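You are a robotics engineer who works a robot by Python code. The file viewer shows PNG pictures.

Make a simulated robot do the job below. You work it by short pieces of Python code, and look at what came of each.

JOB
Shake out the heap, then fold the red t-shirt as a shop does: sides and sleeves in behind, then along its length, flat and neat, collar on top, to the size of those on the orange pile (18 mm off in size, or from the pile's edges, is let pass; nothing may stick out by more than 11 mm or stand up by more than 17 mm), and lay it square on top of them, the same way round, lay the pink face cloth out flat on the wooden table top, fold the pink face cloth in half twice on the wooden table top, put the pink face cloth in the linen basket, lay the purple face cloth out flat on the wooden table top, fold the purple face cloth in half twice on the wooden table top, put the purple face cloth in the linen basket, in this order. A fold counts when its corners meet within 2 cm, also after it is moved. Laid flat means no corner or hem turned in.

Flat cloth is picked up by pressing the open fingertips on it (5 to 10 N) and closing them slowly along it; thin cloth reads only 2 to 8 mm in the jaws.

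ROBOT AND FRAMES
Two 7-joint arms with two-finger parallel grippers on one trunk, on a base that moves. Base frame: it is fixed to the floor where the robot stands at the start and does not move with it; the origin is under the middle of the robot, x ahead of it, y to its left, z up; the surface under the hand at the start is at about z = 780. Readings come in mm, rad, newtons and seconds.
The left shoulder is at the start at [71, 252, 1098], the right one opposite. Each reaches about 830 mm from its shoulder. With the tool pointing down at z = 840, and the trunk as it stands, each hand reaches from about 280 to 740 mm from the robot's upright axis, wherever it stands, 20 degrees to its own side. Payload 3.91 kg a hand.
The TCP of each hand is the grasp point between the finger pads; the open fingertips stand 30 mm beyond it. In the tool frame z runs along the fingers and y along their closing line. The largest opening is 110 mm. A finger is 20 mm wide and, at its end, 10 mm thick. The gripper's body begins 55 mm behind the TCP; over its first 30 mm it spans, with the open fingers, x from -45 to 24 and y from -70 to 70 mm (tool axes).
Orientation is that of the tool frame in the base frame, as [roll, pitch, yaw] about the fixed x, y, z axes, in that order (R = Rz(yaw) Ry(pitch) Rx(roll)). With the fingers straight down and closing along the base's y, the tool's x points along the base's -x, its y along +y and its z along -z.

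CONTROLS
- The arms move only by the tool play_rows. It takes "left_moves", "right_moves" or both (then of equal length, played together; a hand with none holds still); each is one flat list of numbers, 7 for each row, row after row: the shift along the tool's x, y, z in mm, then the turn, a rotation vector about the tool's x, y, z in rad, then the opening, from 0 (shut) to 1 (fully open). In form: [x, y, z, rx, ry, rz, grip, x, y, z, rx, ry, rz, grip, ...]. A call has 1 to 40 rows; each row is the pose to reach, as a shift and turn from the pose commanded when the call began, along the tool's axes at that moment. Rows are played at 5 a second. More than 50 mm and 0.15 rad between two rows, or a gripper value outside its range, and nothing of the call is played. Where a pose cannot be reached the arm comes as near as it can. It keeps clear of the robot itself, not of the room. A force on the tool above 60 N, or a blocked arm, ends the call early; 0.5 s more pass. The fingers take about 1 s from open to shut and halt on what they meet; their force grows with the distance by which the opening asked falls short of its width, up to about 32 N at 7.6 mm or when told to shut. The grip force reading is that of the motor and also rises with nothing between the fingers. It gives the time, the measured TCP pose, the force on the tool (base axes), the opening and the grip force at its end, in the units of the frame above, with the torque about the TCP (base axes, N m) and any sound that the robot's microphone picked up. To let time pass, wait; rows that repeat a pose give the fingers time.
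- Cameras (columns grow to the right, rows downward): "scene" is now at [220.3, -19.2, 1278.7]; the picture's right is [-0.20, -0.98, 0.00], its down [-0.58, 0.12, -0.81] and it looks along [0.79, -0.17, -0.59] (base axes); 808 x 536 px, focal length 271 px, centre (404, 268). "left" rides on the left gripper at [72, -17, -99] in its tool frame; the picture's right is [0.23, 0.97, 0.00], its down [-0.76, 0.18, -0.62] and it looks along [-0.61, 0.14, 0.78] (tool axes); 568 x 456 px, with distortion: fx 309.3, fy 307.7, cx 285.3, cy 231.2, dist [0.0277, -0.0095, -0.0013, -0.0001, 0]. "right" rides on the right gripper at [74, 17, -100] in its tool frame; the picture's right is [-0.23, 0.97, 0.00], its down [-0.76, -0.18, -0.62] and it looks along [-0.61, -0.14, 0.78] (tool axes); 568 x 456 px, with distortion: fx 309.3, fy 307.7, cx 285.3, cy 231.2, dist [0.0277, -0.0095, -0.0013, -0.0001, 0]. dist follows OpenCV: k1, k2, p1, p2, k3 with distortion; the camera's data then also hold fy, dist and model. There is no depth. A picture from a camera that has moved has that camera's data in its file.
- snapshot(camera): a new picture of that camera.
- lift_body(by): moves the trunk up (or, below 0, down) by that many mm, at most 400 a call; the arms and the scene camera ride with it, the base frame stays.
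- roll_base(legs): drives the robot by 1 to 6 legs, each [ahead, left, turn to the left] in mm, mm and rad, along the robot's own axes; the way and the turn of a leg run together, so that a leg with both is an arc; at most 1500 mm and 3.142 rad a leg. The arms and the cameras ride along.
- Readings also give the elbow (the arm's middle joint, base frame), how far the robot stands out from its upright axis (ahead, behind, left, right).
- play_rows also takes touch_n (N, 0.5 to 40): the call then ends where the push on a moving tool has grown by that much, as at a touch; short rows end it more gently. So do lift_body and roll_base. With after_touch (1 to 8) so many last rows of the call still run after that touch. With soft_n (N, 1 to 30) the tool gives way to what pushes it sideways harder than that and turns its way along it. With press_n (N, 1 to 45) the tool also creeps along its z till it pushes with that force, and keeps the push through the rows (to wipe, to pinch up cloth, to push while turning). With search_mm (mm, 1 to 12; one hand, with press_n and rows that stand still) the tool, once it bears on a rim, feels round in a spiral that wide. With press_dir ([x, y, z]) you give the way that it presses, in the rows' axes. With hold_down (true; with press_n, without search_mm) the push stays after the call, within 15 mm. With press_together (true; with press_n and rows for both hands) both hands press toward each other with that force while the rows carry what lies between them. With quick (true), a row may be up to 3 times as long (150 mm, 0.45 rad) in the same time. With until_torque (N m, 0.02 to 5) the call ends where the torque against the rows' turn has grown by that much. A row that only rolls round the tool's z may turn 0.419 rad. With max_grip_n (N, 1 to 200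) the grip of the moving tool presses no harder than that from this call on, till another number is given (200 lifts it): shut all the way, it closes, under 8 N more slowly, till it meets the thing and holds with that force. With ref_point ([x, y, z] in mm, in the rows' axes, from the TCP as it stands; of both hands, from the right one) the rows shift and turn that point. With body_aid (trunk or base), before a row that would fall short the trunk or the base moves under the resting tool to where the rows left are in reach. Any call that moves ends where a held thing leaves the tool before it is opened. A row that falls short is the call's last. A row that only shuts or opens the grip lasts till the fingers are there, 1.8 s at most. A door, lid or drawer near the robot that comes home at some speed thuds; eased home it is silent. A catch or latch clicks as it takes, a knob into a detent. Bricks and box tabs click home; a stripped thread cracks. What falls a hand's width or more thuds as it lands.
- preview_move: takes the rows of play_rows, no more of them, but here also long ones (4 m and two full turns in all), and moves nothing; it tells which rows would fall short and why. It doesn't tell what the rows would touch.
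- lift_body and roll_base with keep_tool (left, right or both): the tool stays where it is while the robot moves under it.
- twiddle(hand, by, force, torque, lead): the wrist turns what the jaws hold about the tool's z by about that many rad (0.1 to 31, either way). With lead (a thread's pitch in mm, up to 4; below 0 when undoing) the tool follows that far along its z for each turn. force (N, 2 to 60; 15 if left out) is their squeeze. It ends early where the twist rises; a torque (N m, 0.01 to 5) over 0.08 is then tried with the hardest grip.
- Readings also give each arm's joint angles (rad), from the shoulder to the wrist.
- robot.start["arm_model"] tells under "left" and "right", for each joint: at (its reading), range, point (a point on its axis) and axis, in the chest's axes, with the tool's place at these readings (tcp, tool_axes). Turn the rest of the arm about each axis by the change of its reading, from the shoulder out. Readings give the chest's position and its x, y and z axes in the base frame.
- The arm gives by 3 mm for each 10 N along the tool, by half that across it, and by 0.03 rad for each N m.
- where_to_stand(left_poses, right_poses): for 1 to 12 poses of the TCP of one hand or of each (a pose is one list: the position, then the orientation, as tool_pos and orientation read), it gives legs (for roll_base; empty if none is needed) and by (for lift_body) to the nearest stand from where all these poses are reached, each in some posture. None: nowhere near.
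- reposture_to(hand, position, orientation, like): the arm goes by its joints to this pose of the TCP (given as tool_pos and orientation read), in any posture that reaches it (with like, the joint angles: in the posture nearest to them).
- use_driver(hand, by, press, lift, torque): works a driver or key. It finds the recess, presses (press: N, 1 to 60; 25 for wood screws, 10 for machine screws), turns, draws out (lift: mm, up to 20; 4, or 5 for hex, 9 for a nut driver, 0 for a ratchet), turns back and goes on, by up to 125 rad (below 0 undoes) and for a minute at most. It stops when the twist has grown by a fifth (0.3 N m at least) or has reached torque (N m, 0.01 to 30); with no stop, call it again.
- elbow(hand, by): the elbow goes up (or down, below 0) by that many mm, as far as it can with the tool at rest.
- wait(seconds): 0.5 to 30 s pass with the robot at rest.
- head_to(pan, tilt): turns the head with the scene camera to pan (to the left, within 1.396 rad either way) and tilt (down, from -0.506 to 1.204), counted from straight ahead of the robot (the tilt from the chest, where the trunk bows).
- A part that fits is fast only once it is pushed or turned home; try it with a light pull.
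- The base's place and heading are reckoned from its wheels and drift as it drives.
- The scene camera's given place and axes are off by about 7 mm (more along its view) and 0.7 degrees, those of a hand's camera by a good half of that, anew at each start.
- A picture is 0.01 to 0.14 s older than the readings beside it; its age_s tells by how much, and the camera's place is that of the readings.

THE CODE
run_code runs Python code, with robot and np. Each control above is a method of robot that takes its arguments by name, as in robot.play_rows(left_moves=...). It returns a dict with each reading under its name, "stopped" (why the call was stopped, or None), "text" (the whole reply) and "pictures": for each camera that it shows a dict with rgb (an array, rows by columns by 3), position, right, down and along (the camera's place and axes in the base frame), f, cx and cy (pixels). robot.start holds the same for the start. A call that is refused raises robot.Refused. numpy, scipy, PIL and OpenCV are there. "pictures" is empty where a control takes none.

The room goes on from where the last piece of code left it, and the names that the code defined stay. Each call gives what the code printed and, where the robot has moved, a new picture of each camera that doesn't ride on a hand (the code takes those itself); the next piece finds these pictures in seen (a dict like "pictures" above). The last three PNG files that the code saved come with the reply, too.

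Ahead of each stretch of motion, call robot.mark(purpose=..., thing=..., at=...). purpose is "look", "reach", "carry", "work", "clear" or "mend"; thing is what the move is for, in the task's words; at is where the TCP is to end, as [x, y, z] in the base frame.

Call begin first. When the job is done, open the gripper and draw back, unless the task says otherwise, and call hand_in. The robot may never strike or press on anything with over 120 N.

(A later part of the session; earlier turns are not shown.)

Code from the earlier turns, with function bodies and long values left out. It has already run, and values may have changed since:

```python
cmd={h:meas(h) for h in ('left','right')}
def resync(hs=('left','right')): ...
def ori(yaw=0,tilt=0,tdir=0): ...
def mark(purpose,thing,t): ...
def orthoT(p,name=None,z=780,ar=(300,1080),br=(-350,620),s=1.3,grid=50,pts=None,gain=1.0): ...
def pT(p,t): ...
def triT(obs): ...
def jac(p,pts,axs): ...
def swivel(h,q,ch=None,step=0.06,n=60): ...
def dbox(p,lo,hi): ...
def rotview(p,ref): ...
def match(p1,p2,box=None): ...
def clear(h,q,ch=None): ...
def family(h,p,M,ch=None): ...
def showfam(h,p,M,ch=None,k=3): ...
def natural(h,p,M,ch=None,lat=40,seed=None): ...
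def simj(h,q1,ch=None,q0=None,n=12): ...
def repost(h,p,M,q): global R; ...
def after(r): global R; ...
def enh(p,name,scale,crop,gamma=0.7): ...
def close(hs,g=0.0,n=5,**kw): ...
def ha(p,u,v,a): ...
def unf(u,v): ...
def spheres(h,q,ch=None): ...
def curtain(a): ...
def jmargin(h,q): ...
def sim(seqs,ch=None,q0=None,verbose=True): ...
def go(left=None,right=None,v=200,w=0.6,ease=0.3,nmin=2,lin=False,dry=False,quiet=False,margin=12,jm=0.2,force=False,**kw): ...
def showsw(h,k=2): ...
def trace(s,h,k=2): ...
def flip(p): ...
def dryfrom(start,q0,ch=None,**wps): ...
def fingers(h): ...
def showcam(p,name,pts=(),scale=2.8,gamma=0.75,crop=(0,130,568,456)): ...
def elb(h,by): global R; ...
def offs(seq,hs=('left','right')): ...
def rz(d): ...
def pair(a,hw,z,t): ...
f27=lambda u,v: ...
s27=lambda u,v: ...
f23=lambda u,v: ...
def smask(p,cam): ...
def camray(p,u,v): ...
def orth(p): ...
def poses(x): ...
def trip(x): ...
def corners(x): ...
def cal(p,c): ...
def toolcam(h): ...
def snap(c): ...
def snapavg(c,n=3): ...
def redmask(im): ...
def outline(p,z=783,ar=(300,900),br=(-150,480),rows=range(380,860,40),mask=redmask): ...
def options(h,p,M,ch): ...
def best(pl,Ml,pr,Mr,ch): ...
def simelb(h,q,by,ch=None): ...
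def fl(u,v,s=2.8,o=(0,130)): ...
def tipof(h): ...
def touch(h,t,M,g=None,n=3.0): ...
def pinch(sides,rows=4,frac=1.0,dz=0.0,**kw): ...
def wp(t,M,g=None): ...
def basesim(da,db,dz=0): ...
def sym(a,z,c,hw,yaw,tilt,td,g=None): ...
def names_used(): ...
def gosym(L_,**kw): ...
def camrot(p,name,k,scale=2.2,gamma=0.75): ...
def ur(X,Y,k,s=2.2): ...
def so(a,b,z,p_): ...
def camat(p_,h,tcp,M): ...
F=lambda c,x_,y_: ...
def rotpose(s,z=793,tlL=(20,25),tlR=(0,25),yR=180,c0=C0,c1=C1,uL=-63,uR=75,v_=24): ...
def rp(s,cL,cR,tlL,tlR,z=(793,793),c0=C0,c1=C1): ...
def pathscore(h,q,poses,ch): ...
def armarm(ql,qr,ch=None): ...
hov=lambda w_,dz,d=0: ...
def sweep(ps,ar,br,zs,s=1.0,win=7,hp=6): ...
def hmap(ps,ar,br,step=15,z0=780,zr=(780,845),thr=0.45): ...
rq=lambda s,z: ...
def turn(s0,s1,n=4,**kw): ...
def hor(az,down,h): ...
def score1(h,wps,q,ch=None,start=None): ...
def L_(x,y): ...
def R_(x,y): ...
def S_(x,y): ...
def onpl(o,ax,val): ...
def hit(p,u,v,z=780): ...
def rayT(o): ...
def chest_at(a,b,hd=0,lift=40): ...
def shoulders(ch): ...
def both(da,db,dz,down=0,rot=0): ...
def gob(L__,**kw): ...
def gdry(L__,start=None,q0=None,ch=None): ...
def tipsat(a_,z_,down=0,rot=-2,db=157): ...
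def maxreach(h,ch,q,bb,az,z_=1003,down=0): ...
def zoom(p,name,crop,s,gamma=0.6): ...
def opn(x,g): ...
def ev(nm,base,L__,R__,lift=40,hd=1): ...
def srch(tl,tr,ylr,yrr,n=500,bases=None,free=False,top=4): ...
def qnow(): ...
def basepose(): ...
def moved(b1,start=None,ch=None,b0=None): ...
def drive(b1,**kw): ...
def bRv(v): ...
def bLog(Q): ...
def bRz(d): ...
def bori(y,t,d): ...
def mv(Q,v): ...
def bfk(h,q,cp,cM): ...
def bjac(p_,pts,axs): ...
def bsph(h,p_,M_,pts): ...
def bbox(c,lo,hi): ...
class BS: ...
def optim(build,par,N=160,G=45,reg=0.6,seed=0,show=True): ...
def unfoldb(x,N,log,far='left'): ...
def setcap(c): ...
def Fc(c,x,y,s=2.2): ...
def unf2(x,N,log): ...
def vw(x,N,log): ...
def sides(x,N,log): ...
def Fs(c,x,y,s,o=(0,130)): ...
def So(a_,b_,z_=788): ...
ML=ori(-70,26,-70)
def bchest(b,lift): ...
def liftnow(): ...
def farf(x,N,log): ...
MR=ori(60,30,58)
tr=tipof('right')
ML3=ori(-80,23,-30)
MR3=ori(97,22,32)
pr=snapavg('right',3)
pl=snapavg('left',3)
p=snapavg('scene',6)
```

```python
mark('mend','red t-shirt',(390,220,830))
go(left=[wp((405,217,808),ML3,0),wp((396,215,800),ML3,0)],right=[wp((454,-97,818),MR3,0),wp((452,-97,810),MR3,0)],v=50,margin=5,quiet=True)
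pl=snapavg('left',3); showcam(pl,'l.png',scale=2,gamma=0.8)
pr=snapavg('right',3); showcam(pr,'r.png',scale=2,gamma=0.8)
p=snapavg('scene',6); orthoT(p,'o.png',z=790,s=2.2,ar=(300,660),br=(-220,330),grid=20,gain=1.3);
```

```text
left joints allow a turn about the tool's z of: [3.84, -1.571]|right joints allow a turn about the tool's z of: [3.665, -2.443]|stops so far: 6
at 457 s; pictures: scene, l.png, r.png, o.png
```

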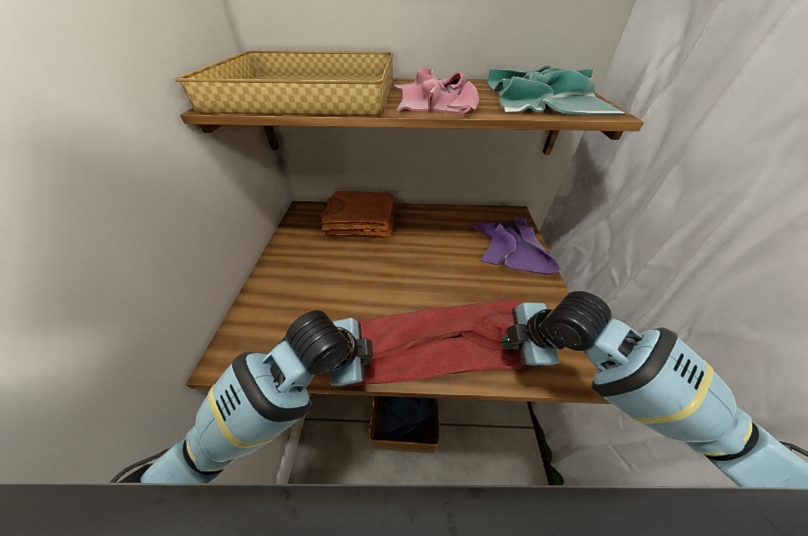

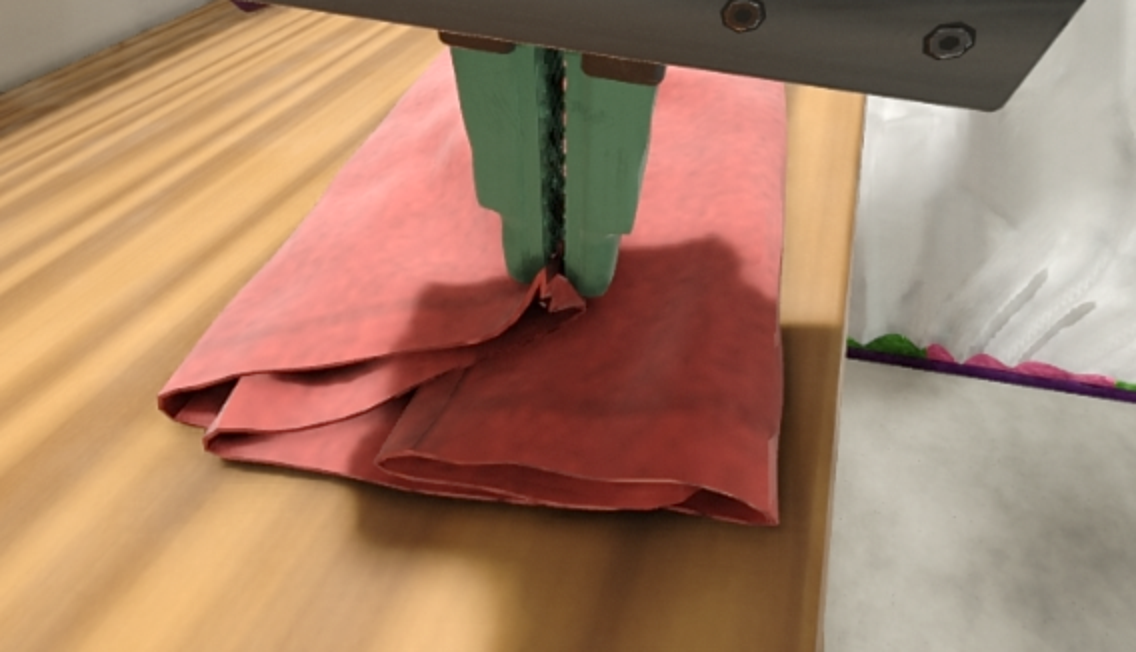

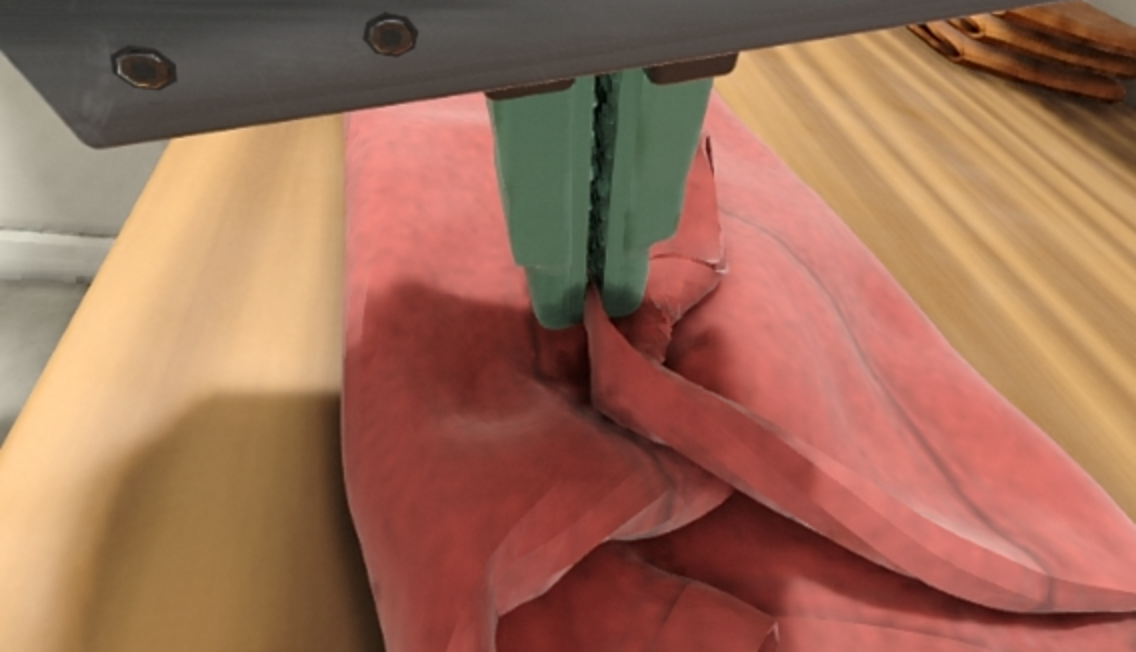

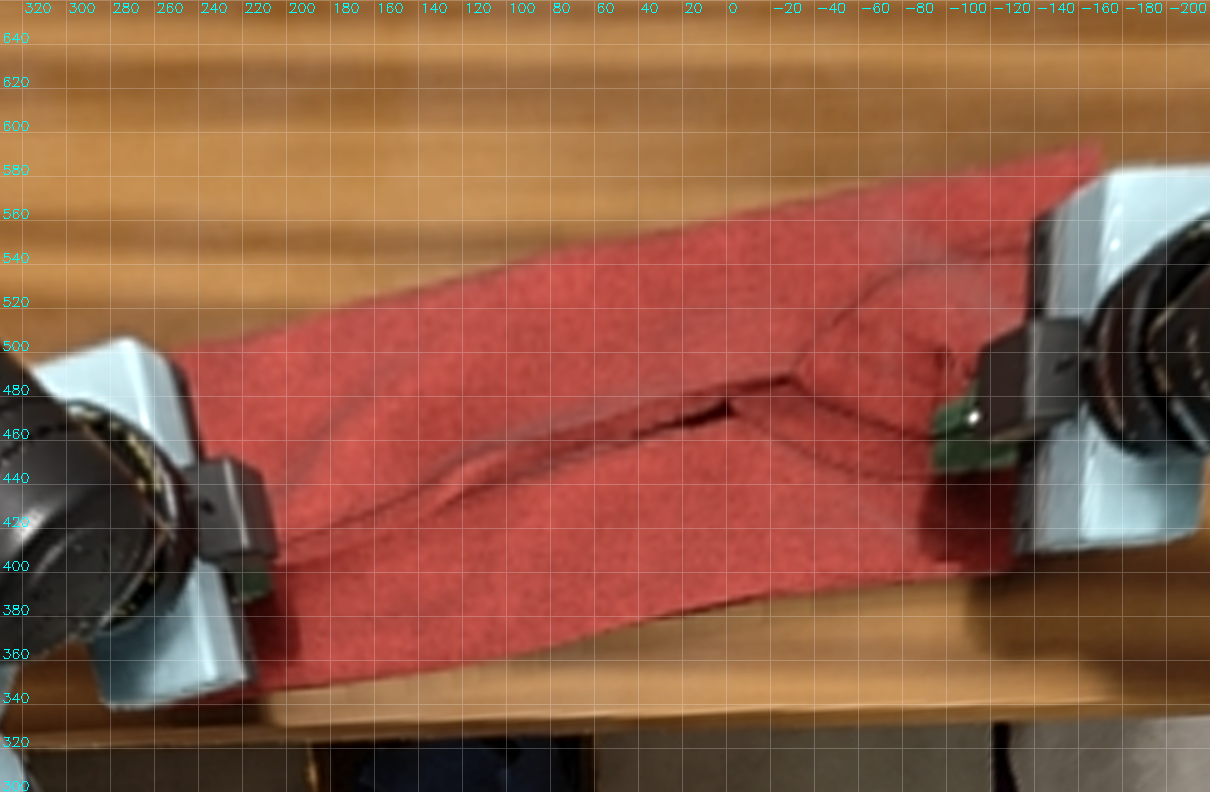

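```python
mark('mend','red t-shirt',(520,20,880))
go(left=[wp((390,215,799),ML3,0),wp((389,215,800),ML3,0.13),wp((382,216,810),ML3,0.16),wp((385,212,835),ML3,0.16)],v=40,margin=5,quiet=True)
ML4=ori(-70,32,-60)
go(left=[wp((440,140,865),ori(-75,28,-45),0.1),wp((505,25,860),ML4,0.0)],v=150,margin=5)
pl=snapavg('left',3); showcam(pl,'l.png',scale=2.4,gamma=0.8)
p=snapavg('scene',6); orthoT(p,'o.png',z=790,s=2.2,ar=(300,660),br=(-220,330),grid=20,gain=1.3);
```

```text
left joints allow a turn about the tool's z of: [3.84, -1.396]|stops so far: 6
  sim left ikerr 0.2 jm 0.23 j2 {'wall': (62, 'elbow')} q [ 0.97 -0.17 -0.65  1.38  0.46 -1.45 -0.52] elb [213. 304. 953.]
left joints allow a turn about the tool's z of: [2.967, -0.349]|stops so far: 6
t 461.2 stopped None
  left [496.3  38.3 885.9] z [ 0.26 -0.46 -0.85] y [0.93 0.36 0.09] w 0.0 gf 21.9 F [ 0.2 -0.9 -0.6] elb [212. 303. 953.] q [ 0.96 -0.18 -0.65  1.38  0.46 -1.45 -0.52]
  right [ 441.9 -102.6  838.2] z [ 0.32  0.2  -0.93] y [-0.94 -0.08 -0.34] w 2.2 gf 31.6 F [ 0.1  0.  -0.2] elb [ 156. -348.  977.] q [ 0.71  0.77 -0.64  1.99  0.75 -1.38 -0.87]
at 461 s; pictures: scene, l.png, o.png
```

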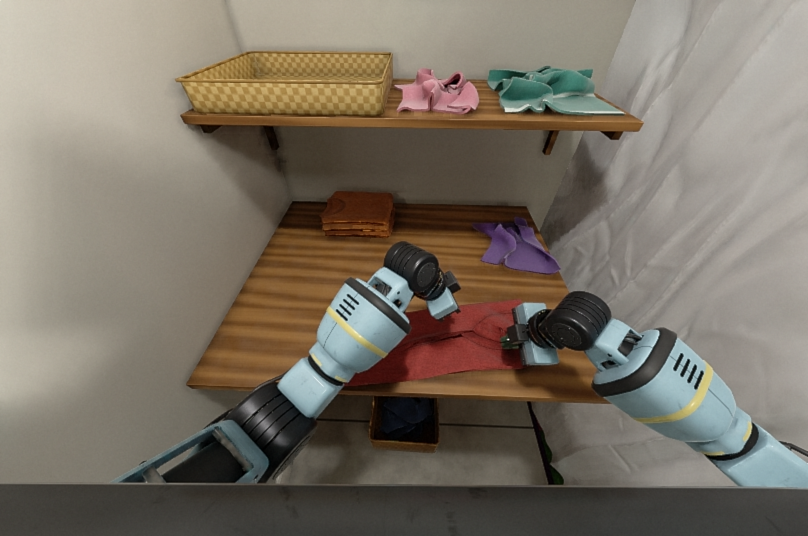

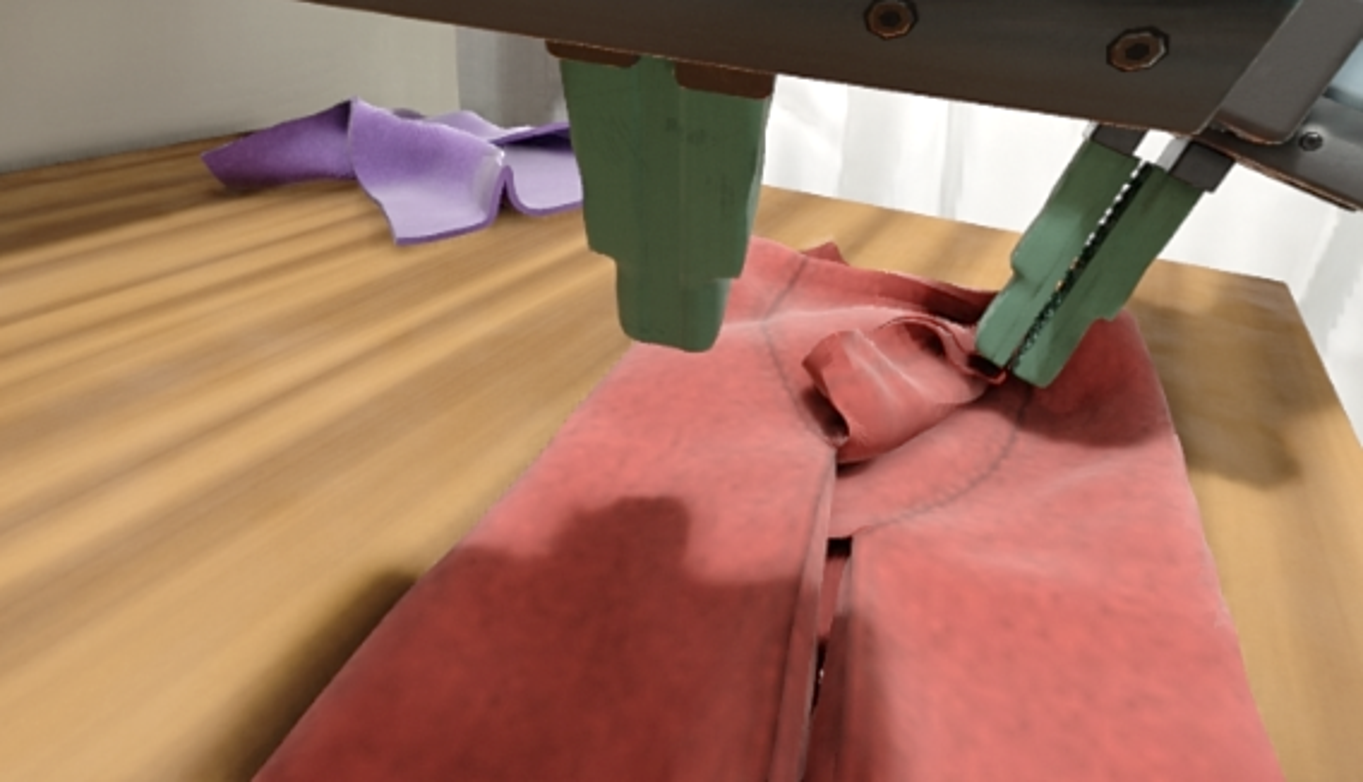

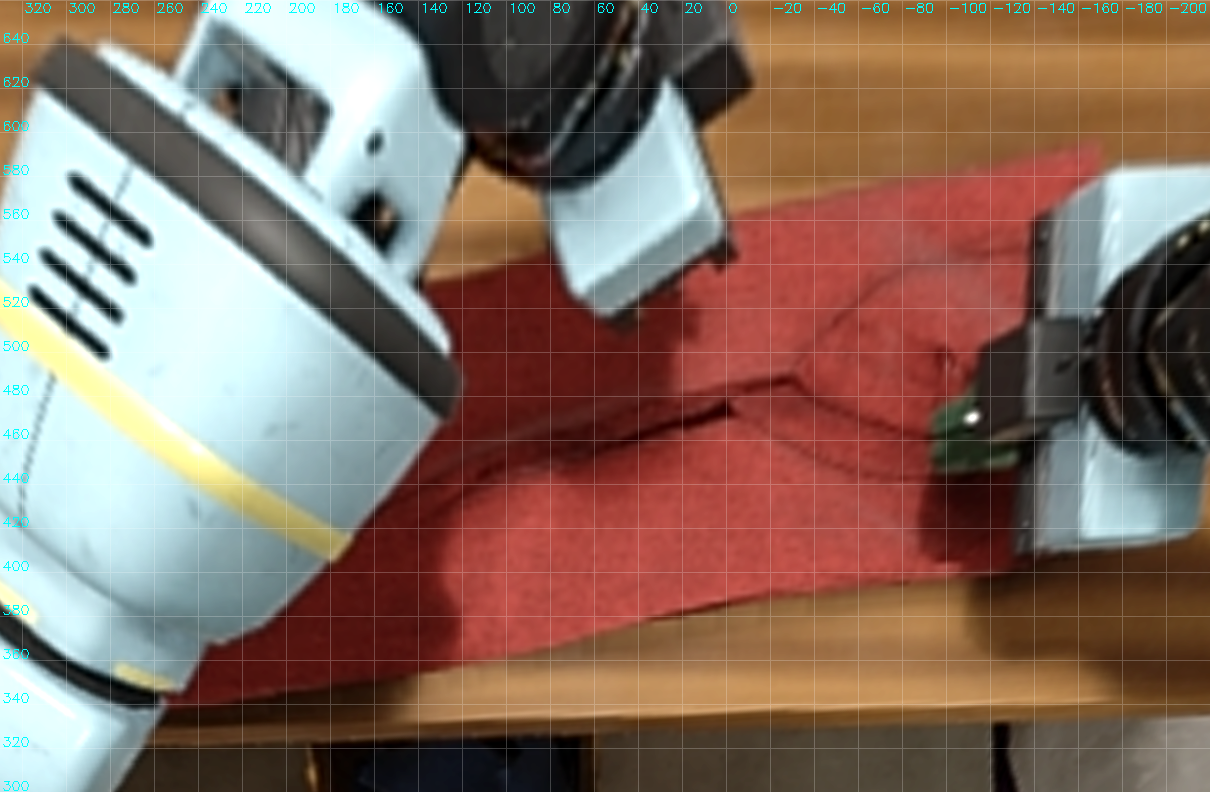

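```python
pr=snapavg('right',3)
print('corner',triT([Fs(pl,808,360,2.4),Fs(pr,708,140,2)]),triT([Fs(pl,808,360,2.4),So(513,-52,790)]),'mid',triT([Fs(pl,915,318,2.4),Fs(pr,725,268,2)]),'armpit',triT([Fs(pl,836,447,2.4),So(488,-29,790)]))
for M_ in (ori(-70,38,-70),ori(-55,40,-75),ori(-50,42,-60)):
    pth=[wp((520,-30,845),M_,0),wp((527,-62,812),M_,0),wp((500,-52,808),M_,0),wp((465,-35,808),M_,0),wp((440,-22,808),M_,0),wp((435,-10,850),M_,0)]
    for el_ in (0,50):
        q0=qnow()
        if el_: q0['left']=simelb('left',q0['left'],el_)
        dryfrom(dict(cmd),q0,left=pth,right=[(None,)]*6)
```

```text
corner (array([499.3, -44. , 821.7]), [1.6, 1.6]) (array([496.3, -43.8, 819.3]), [2.3, 2.3]) mid (array([483.6, -98.8, 819. ]), [3.1, 3.1]) armpit (array([479.6, -25.2, 807.1]), [1.8, 1.8])
  sim left ikerr 0.1 jm 0.05 j2 {'table': (61, 'cam')} q [ 0.78 -0.18 -0.67  1.56  0.48 -1.43 -0.48] elb [162. 298. 919.]
  sim right ikerr 0.0 jm 0.62 j6 {'curtain': (56, 'elbow')} q [ 0.71  0.77 -0.65  1.98  0.75 -1.38 -0.88] elb [ 156. -348.  977.]
  arm-arm 35
--
  sim left ikerr 0.1 jm 0.21 j2 {'table': (61, 'cam')} q [ 1.09  0.07 -1.1   1.56  0.79 -1.17 -0.12] elb [235. 379. 967.]
  sim right ikerr 0.0 jm 0.62 j6 {'curtain': (56, 'elbow')} q [ 0.71  0.77 -0.65  1.98  0.75 -1.38 -0.88] elb [ 156. -348.  977.]
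  arm-arm 35
--
  sim left ikerr 0.2 jm 0.03 j2 {'table': (63, 'cam')} q [ 0.75 -0.22 -0.59  1.54  0.5  -1.45 -0.3 ] elb [155. 287. 918.]
  sim right ikerr 0.0 jm 0.62 j6 {'curtain': (56, 'elbow')} q [ 0.71  0.77 -0.65  1.98  0.75 -1.38 -0.88] elb [ 156. -348.  977.]
  arm-arm 35
--
  sim left ikerr 0.1 jm 0.19 j2 {'table': (63, 'cam')} q [ 1.04  0.06 -1.02  1.54  0.84 -1.18  0.05] elb [225. 374. 957.]
  sim right ikerr 0.0 jm 0.62 j6 {'curtain': (56, 'elbow')} q [ 0.71  0.77 -0.65  1.98  0.75 -1.38 -0.88] elb [ 156. -348.  977.]
  arm-arm 35
--
  sim left ikerr 0.1 jm 0.04 j2 {'table': (54, 'cam')} q [ 0.65 -0.22 -0.64  1.65  0.31 -1.35 -0.22] elb [126. 284. 904.]
  sim right ikerr 0.0 jm 0.62 j6 {'curtain': (56, 'elbow')} q [ 0.71  0.77 -0.65  1.98  0.75 -1.38 -0.88] elb [ 156. -348.  977.]
  arm-arm 27
--
  sim left ikerr 0.1 jm 0.24 j2 {'table': (54, 'cam')} q [ 0.97  0.07 -1.05  1.65  0.57 -1.15  0.22] elb [208. 375. 942.]
  sim right ikerr 0.0 jm 0.62 j6 {'curtain': (56, 'elbow')} q [ 0.71  0.77 -0.65  1.98  0.75 -1.38 -0.88] elb [ 156. -348.  977.]
  arm-arm 27
--
at 461 s; pictures: none, as the robot has not moved
```

```python
mark('mend','red t-shirt',(430,-5,860))
elb('left',55); resync(('left',))
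M_=ori(-68,36,-68)
go(left=[wp((520,-30,845),M_,0),wp((524,-60,816),M_,0),wp((500,-56,813),M_,0),wp((470,-44,812),M_,0),wp((440,-30,810),M_,0),wp((435,-15,828),M_,0),wp((445,25,860),M_,0)],v=70,margin=5,jm=0.17)
pl=snapavg('left',3); showcam(pl,'l.png',scale=2.4,gamma=0.8)
p=snapavg('scene',6); orthoT(p,'o.png',z=795,s=2.2,ar=(300,660),br=(-220,330),grid=20,gain=1.3);
```

```text
elbow left [ 269.  376. 1005.] [ 1.24  0.06 -1.1   1.39  0.83 -1.22 -0.19] None
  sim left ikerr 0.2 jm 0.18 j2 {'table': (68, 'cam')} q [ 1.12  0.15 -1.09  1.62  0.83 -1.22 -0.09] elb [242. 405. 976.]
left joints allow a turn about the tool's z of: [5.585, -2.269]|stops so far: 6
t 467.2 stopped None
  left [439.1  41.6 884.4] z [ 0.22 -0.54 -0.81] y [ 0.93  0.37 -0.  ] w 0.0 gf 22.4 F [ 0.3 -0.6 -0.5] elb [242. 404. 975.] q [ 1.12  0.15 -1.08  1.62  0.83 -1.23 -0.09]
  right [ 441.8 -102.9  838.1] z [ 0.32  0.2  -0.93] y [-0.94 -0.08 -0.34] w 2.2 gf 32.1 F [ 0.   0.  -0.2] elb [ 156. -348.  977.] q [ 0.72  0.77 -0.64  1.99  0.75 -1.39 -0.87]
at 467 s; pictures: scene, l.png, o.png
```

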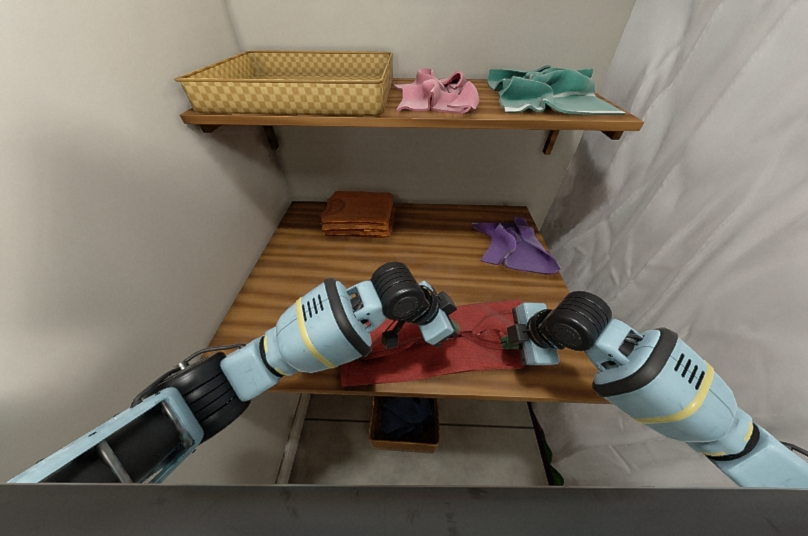

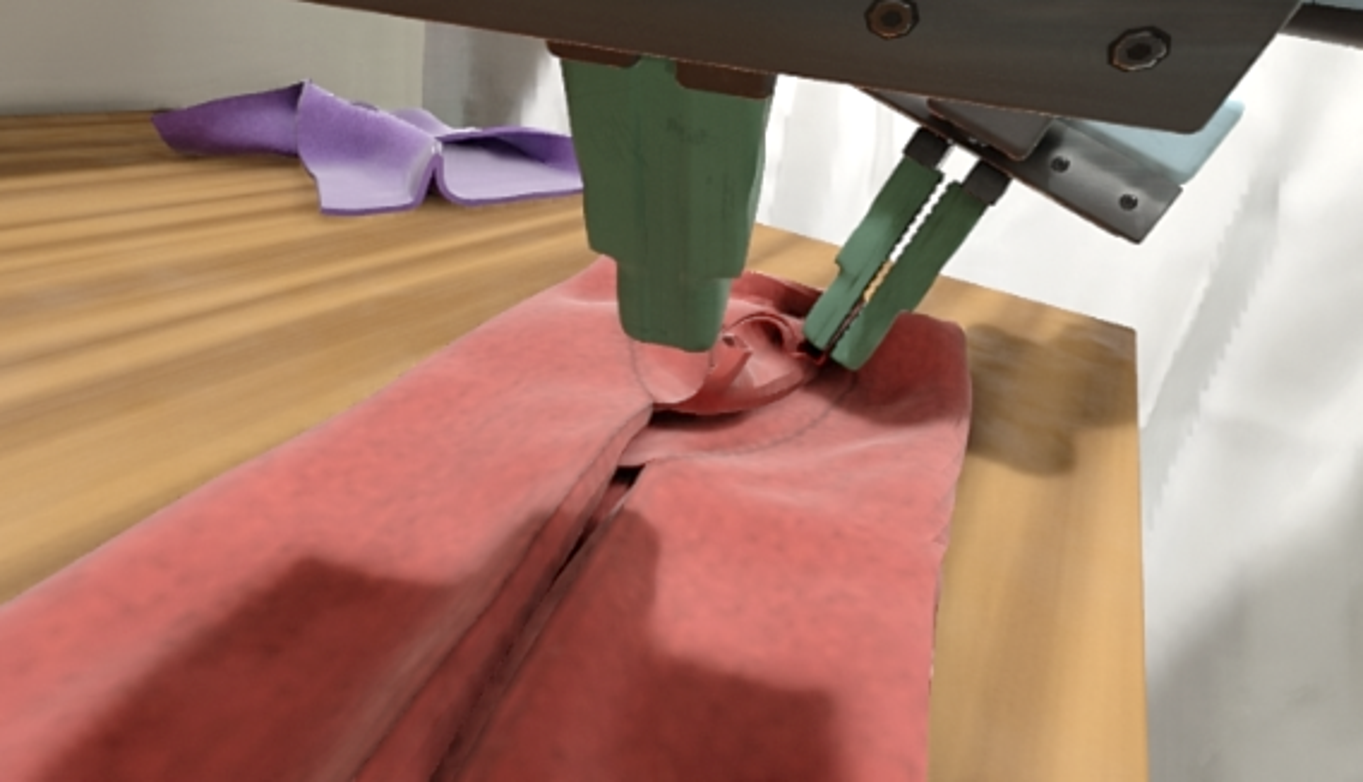

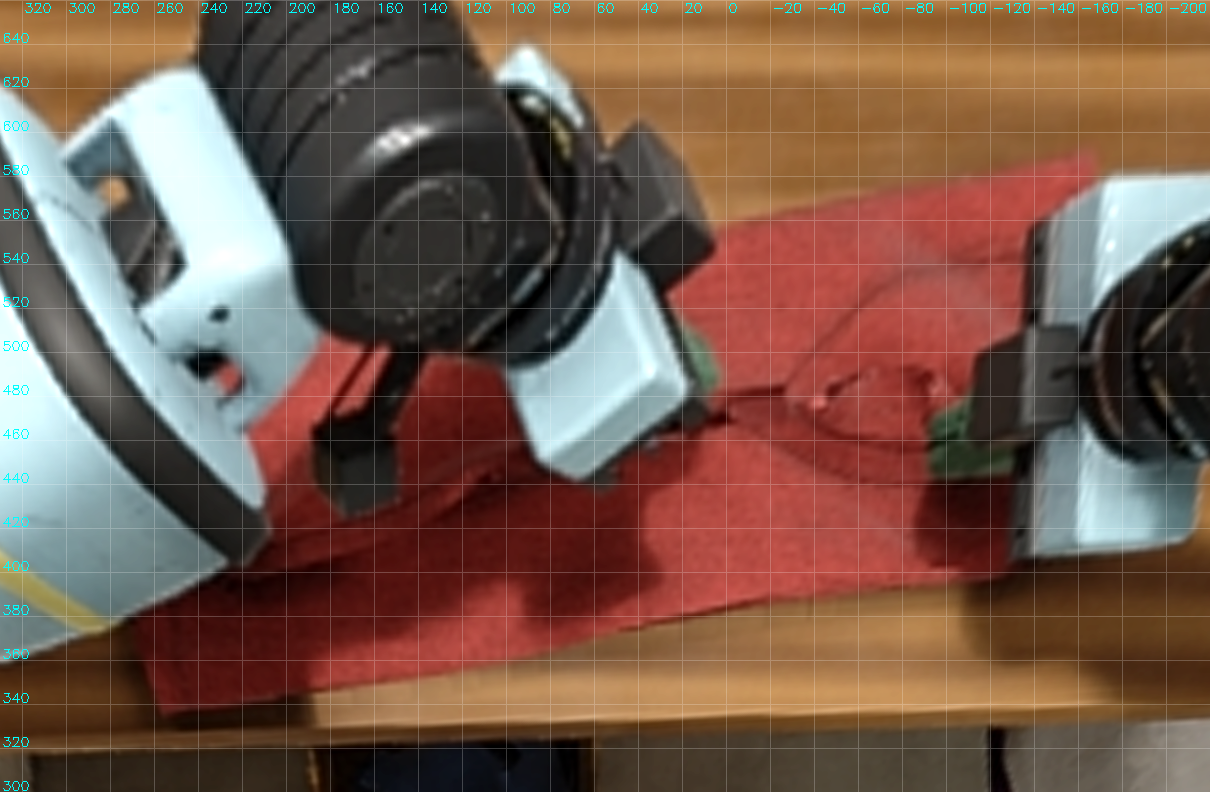

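```python
mark('mend','red t-shirt',(430,-135,880))
M5=ori(108,22,36)
go(right=[wp((448,-106,816),M5,0),wp((443,-114,810),M5,0)],v=40,margin=5,quiet=True)
pl=snapavg('left',3); showcam(pl,'l0.png',scale=4,crop=(200,200,500,360),gamma=0.8)
go(right=[wp((442,-114,808),M5,0.12),wp((432,-113,812),M5,0.16),wp((422,-116,835),M5,0.18),wp((430,-150,865),ori(70,24,40),0.25)],v=50,margin=5)
pl=snapavg('left',3); showcam(pl,'l.png',scale=4,crop=(200,200,500,360),gamma=0.8)
pr=snapavg('right',3); showcam(pr,'r.png',scale=2.2,gamma=0.8)
```

```text
right joints allow a turn about the tool's z of: [4.189, -2.094]|stops so far: 6
  sim right ikerr 0.2 jm 0.47 j4 {'curtain': (12, 'elbow')} q [ 0.58  0.93 -0.38  2.12  0.98 -1.4  -0.48] elb [ 121. -392. 1007.]
right joints allow a turn about the tool's z of: [4.189, -2.618]|stops so far: 6
t 471.5 stopped None
  left [439.1  41.5 884.2] z [ 0.22 -0.54 -0.81] y [ 0.93  0.37 -0.  ] w 0.0 gf 22.7 F [ 0.2 -0.7 -1. ] elb [242. 404. 975.] q [ 1.12  0.15 -1.09  1.62  0.83 -1.22 -0.09]
  right [ 420.2 -158.1  892.3] z [ 0.31  0.26 -0.91] y [-0.91  0.37 -0.21] w 26.0 gf 0.0 F [-0.1  0.3 -0.1] elb [ 121. -391. 1006.] q [ 0.58  0.93 -0.38  2.12  0.97 -1.4  -0.48]
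at 472 s; pictures: scene, l0.png, l.png, r.png
```

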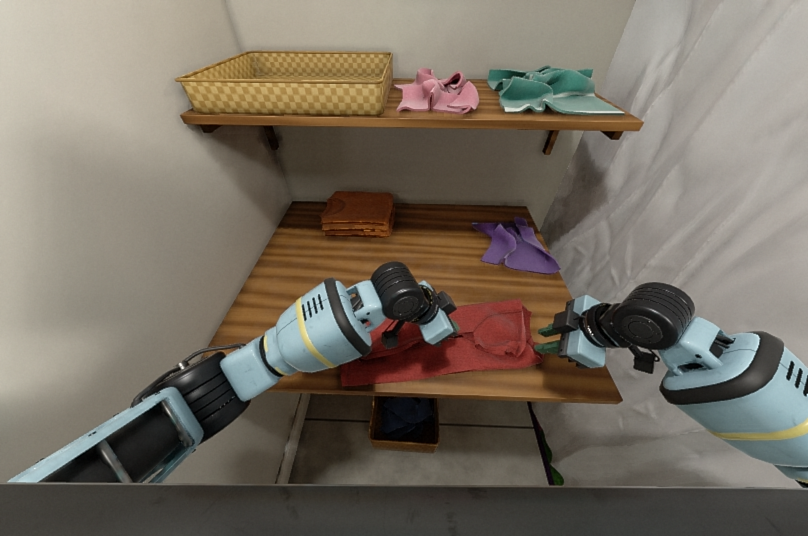

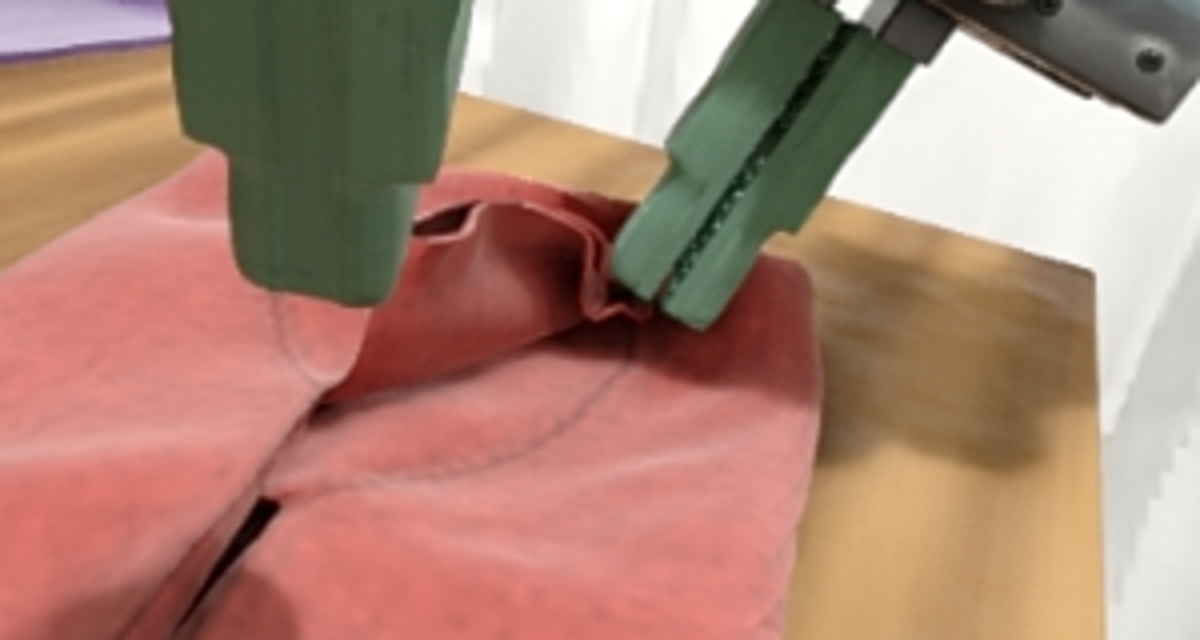

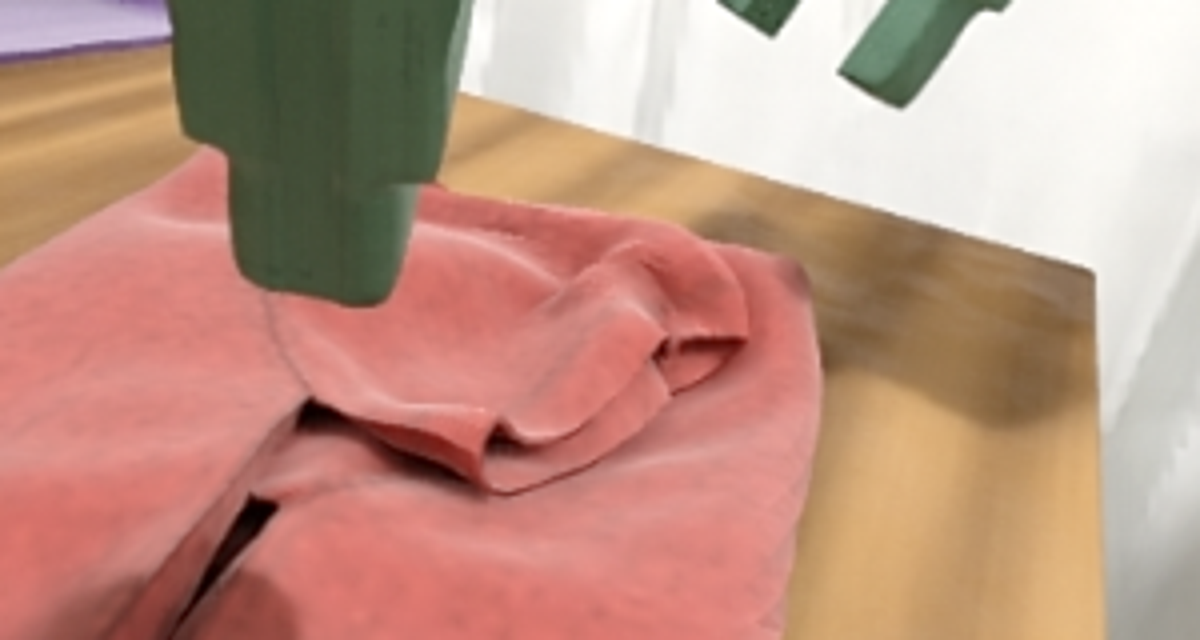

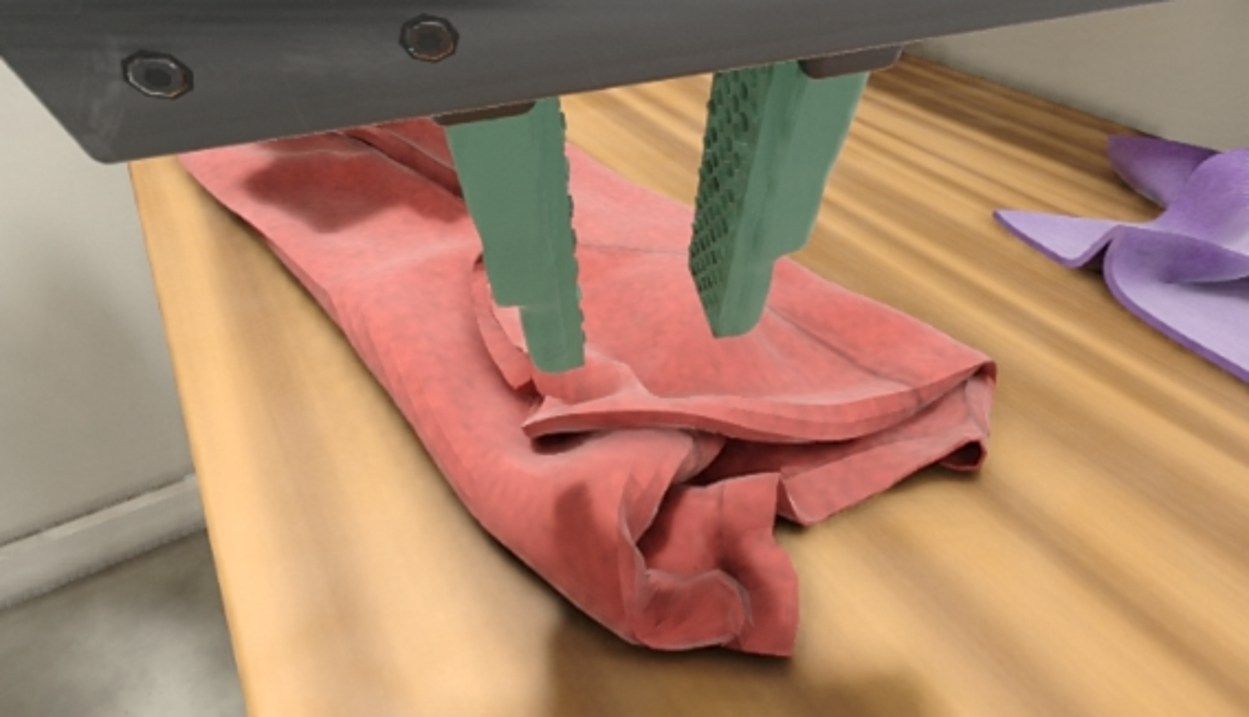

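```python
def lenf(x,N,log):
    s=BS(N,log=log); s.base((x['a1'],x['b1'],x['h1']),lift=x['lf'],keep=True,n=3); s.terms=s.terms[2:]
    oL=(x['yl'],x['tl'],x['yl']); oR=(x['yr'],x['tr'],x['yr'])
    s.move(((432,-150,850),oL),((575,-165,850),oR),n=4); s.move(((432,-168,790),oL),((575,-160,790),oR),n=2)
    oL2=(x['yl2'],x['tl2'],x['dl2']); oR2=(x['yr2'],x['tr2'],x['dr2'])
    s.move(((415,-80,890),oL),((555,-60,890),oR),n=3); s.move(((394,45,985),oL2),((532,70,985),oR2),n=4)
    s.base((x['a2'],x['b2'],x['h2']),keep=True,n=4); s.swv(0,x['sr'])
    oL3=(x['yl3'],x['tl3'],x['dl3']); oR3=(x['yr3'],x['tr3'],x['dr3'])
    s.move(((375,170,895),oL3),((513,195,895),oR3),n=4); s.move(((359,267,815),oL3),((497,291,815),oR3),n=3); s.move(((350,300,850),oL3),((490,310,850),oR3),n=2)
    return s
par=dict(a1=(-40,-150,30),b1=(90,68,130),h1=(-8,-16,3),lf=(92,91.9,92.1),yl=(-38,-60,-20),tl=(33,15,40),yr=(52,30,70),tr=(28,10,40),
 yl2=(-10,-50,20),tl2=(33,0,50),dl2=(-40,-90,0),yr2=(25,-10,70),tr2=(28,0,50),dr2=(30,-30,90),a2=(-40,-150,30),b2=(150,68,195),h2=(5,-8,15),sr=(0,-0.001,0.001),
 yl3=(5,-40,30),tl3=(40,10,55),dl3=(-65,-100,-10),yr3=(12,-15,50),tr3=(25,0,45),dr3=(10,-30,60))
xl=optim(lenf,par,N=200,G=60,reg=0.5)
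```

```text
score 25.1 min 32.0 {'a1': -64.0, 'b1': 79.0, 'h1': -11.0, 'lf': 92.0, 'yl': -47.0, 'tl': 40.0, 'yr': 55.0, 'tr': 29.0, 'yl2': -22.0, 'tl2': 43.0, 'dl2': -45.0, 'yr2': 32.0, 'tr2': 37.0, 'dr2': 40.0, 'a2': -50.0, 'b2': 117.0, 'h2': 14.0, 'sr': -0.0, 'yl3': 30.0, 'tl3': 45.0, 'dl3': -73.0, 'yr3': 21.0, 'tr3': 31.0, 'dr3': 45.0}
  base {'rwall': 28} Lelb [256. 413. 979.] Relb [ 103. -350.  975.] tips [445.  26. 859.] [ 430. -151.  865.]
  move {} Lelb [241. 241. 958.] Relb [ 206. -271. 1039.] tips [ 432. -150.  850.] [ 575. -165.  850.]
  move {'ljm': 33} Lelb [226. 224. 951.] Relb [ 210. -249. 1035.] tips [ 432. -168.  790.] [ 575. -160.  790.]
  move {} Lelb [245. 303. 950.] Relb [ 206. -242. 1025.] tips [415. -80. 890.] [555. -60. 890.]
  move {'ljm': 31, 'rjm': 31} Lelb [228. 374. 941.] Relb [ 210. -179. 1020.] tips [394.  45. 985.] [532.  70. 985.]
  base {'ljm': 30, 'rjm': 34} Lelb [168. 372. 967.] Relb [ 276. -200.  967.] tips [394.  45. 985.] [532.  70. 985.]
  swivel {'ljm': 30, 'rjm': 34} Lelb [168. 372. 967.] Relb [ 276. -200.  967.] tips [394.  45. 985.] [532.  70. 985.]
  move {'ljm': 39, 'rjm': 36, 'arm': 32} Lelb [ 73. 404. 901.] Relb [ 263. -101.  943.] tips [375. 170. 895.] [513. 195. 895.]
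  move {'rjm': 42, 'arm': 33} Lelb [ 18. 457. 891.] Relb [244. -37. 940.] tips [359. 267. 815.] [497. 291. 815.]
  move {'lwall': 33, 'rjm': 33, 'arm': 37} Lelb [ 17. 479. 897.] Relb [250. -19. 951.] tips [350. 300. 850.] [490. 310. 850.]
at 472 s; pictures: none, as the robot has not moved
```

```python
mark('mend','red t-shirt',(490,-160,870))
drive((-62,80,-11),keep_tool='both')
ML=ori(-46,39,-46); MR=ori(55,29,55)
go(left=[wp((436,-135,850),ML,0.36)],right=[wp((575,-175,850),MR,0.36)],v=140,margin=5)
pl=snapavg('left',3); showcam(pl,'l.png',scale=2.3,gamma=0.8)
pr=snapavg('right',3); showcam(pr,'r.png',scale=2.3,gamma=0.8)
p=snapavg('scene',6); orthoT(p,'o.png',z=790,s=2.2,ar=(300,660),br=(-220,330),grid=20,gain=1.3);
```

```text
t 474.5 stopped None
  left [439.4  43.3 884.4] z [ 0.22 -0.55 -0.81] y [0.93 0.37 0.  ] w 0.0 gf 21.7 F [ 0.4 -0.6 -0.7] elb [257. 415. 977.] q [ 1.02  0.49 -0.92  1.82  0.87 -1.21 -0.03]
  right [ 421.  -155.5  892.4] z [ 0.31  0.26 -0.91] y [-0.91  0.37 -0.2 ] w 26.0 gf 0.1 F [-0.   0.3 -0.2] elb [ 105. -348.  975.] q [ 0.99  0.49 -0.7   1.77  0.86 -1.52 -0.63]
base [-61.05  77.16] -0.194 [560.0, 280.0, 460.0, 470.0] chest [ -38.22   77.49 1208.4 ] [ 0.93 -0.18 -0.33] [-458.0, 56.0]
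pose [-61.1  77.2 -11.1]
  sim left ikerr 0.2 jm 0.39 j2 {} q [ 1.03 -0.01 -1.03  1.51  0.29 -1.26  0.5 ] elb [244. 251. 956.]
  sim right ikerr 0.1 jm 0.49 j6 {'curtain': (59, 'elbow')} q [ 1.32  0.2  -0.61  0.83  0.99 -1.33 -0.89] elb [ 205. -276. 1039.]
  arm-arm 78
left joints allow a turn about the tool's z of: [4.712, -1.047]|right joints allow a turn about the tool's z of: [4.363, -2.094]|stops so far: 6
t 476.7 stopped None
  left [ 422.3 -121.8  873.6] z [ 0.44 -0.45 -0.78] y [0.72 0.69 0.  ] w 40.2 gf 0.1 F [ 0.6 -0.9 -0.5] elb [242. 249. 955.] q [ 1.02 -0.01 -1.02  1.52  0.28 -1.27  0.49]
  right [ 567.  -186.9  876.4] z [ 0.28  0.39 -0.88] y [-0.82  0.57 -0.  ] w 40.0 gf 0.1 F [0.3 0.2 0.1] elb [ 206. -275. 1039.] q [ 1.32  0.19 -0.61  0.83  0.99 -1.33 -0.89]
at 477 s; pictures: scene, l.png, r.png, o.png
```

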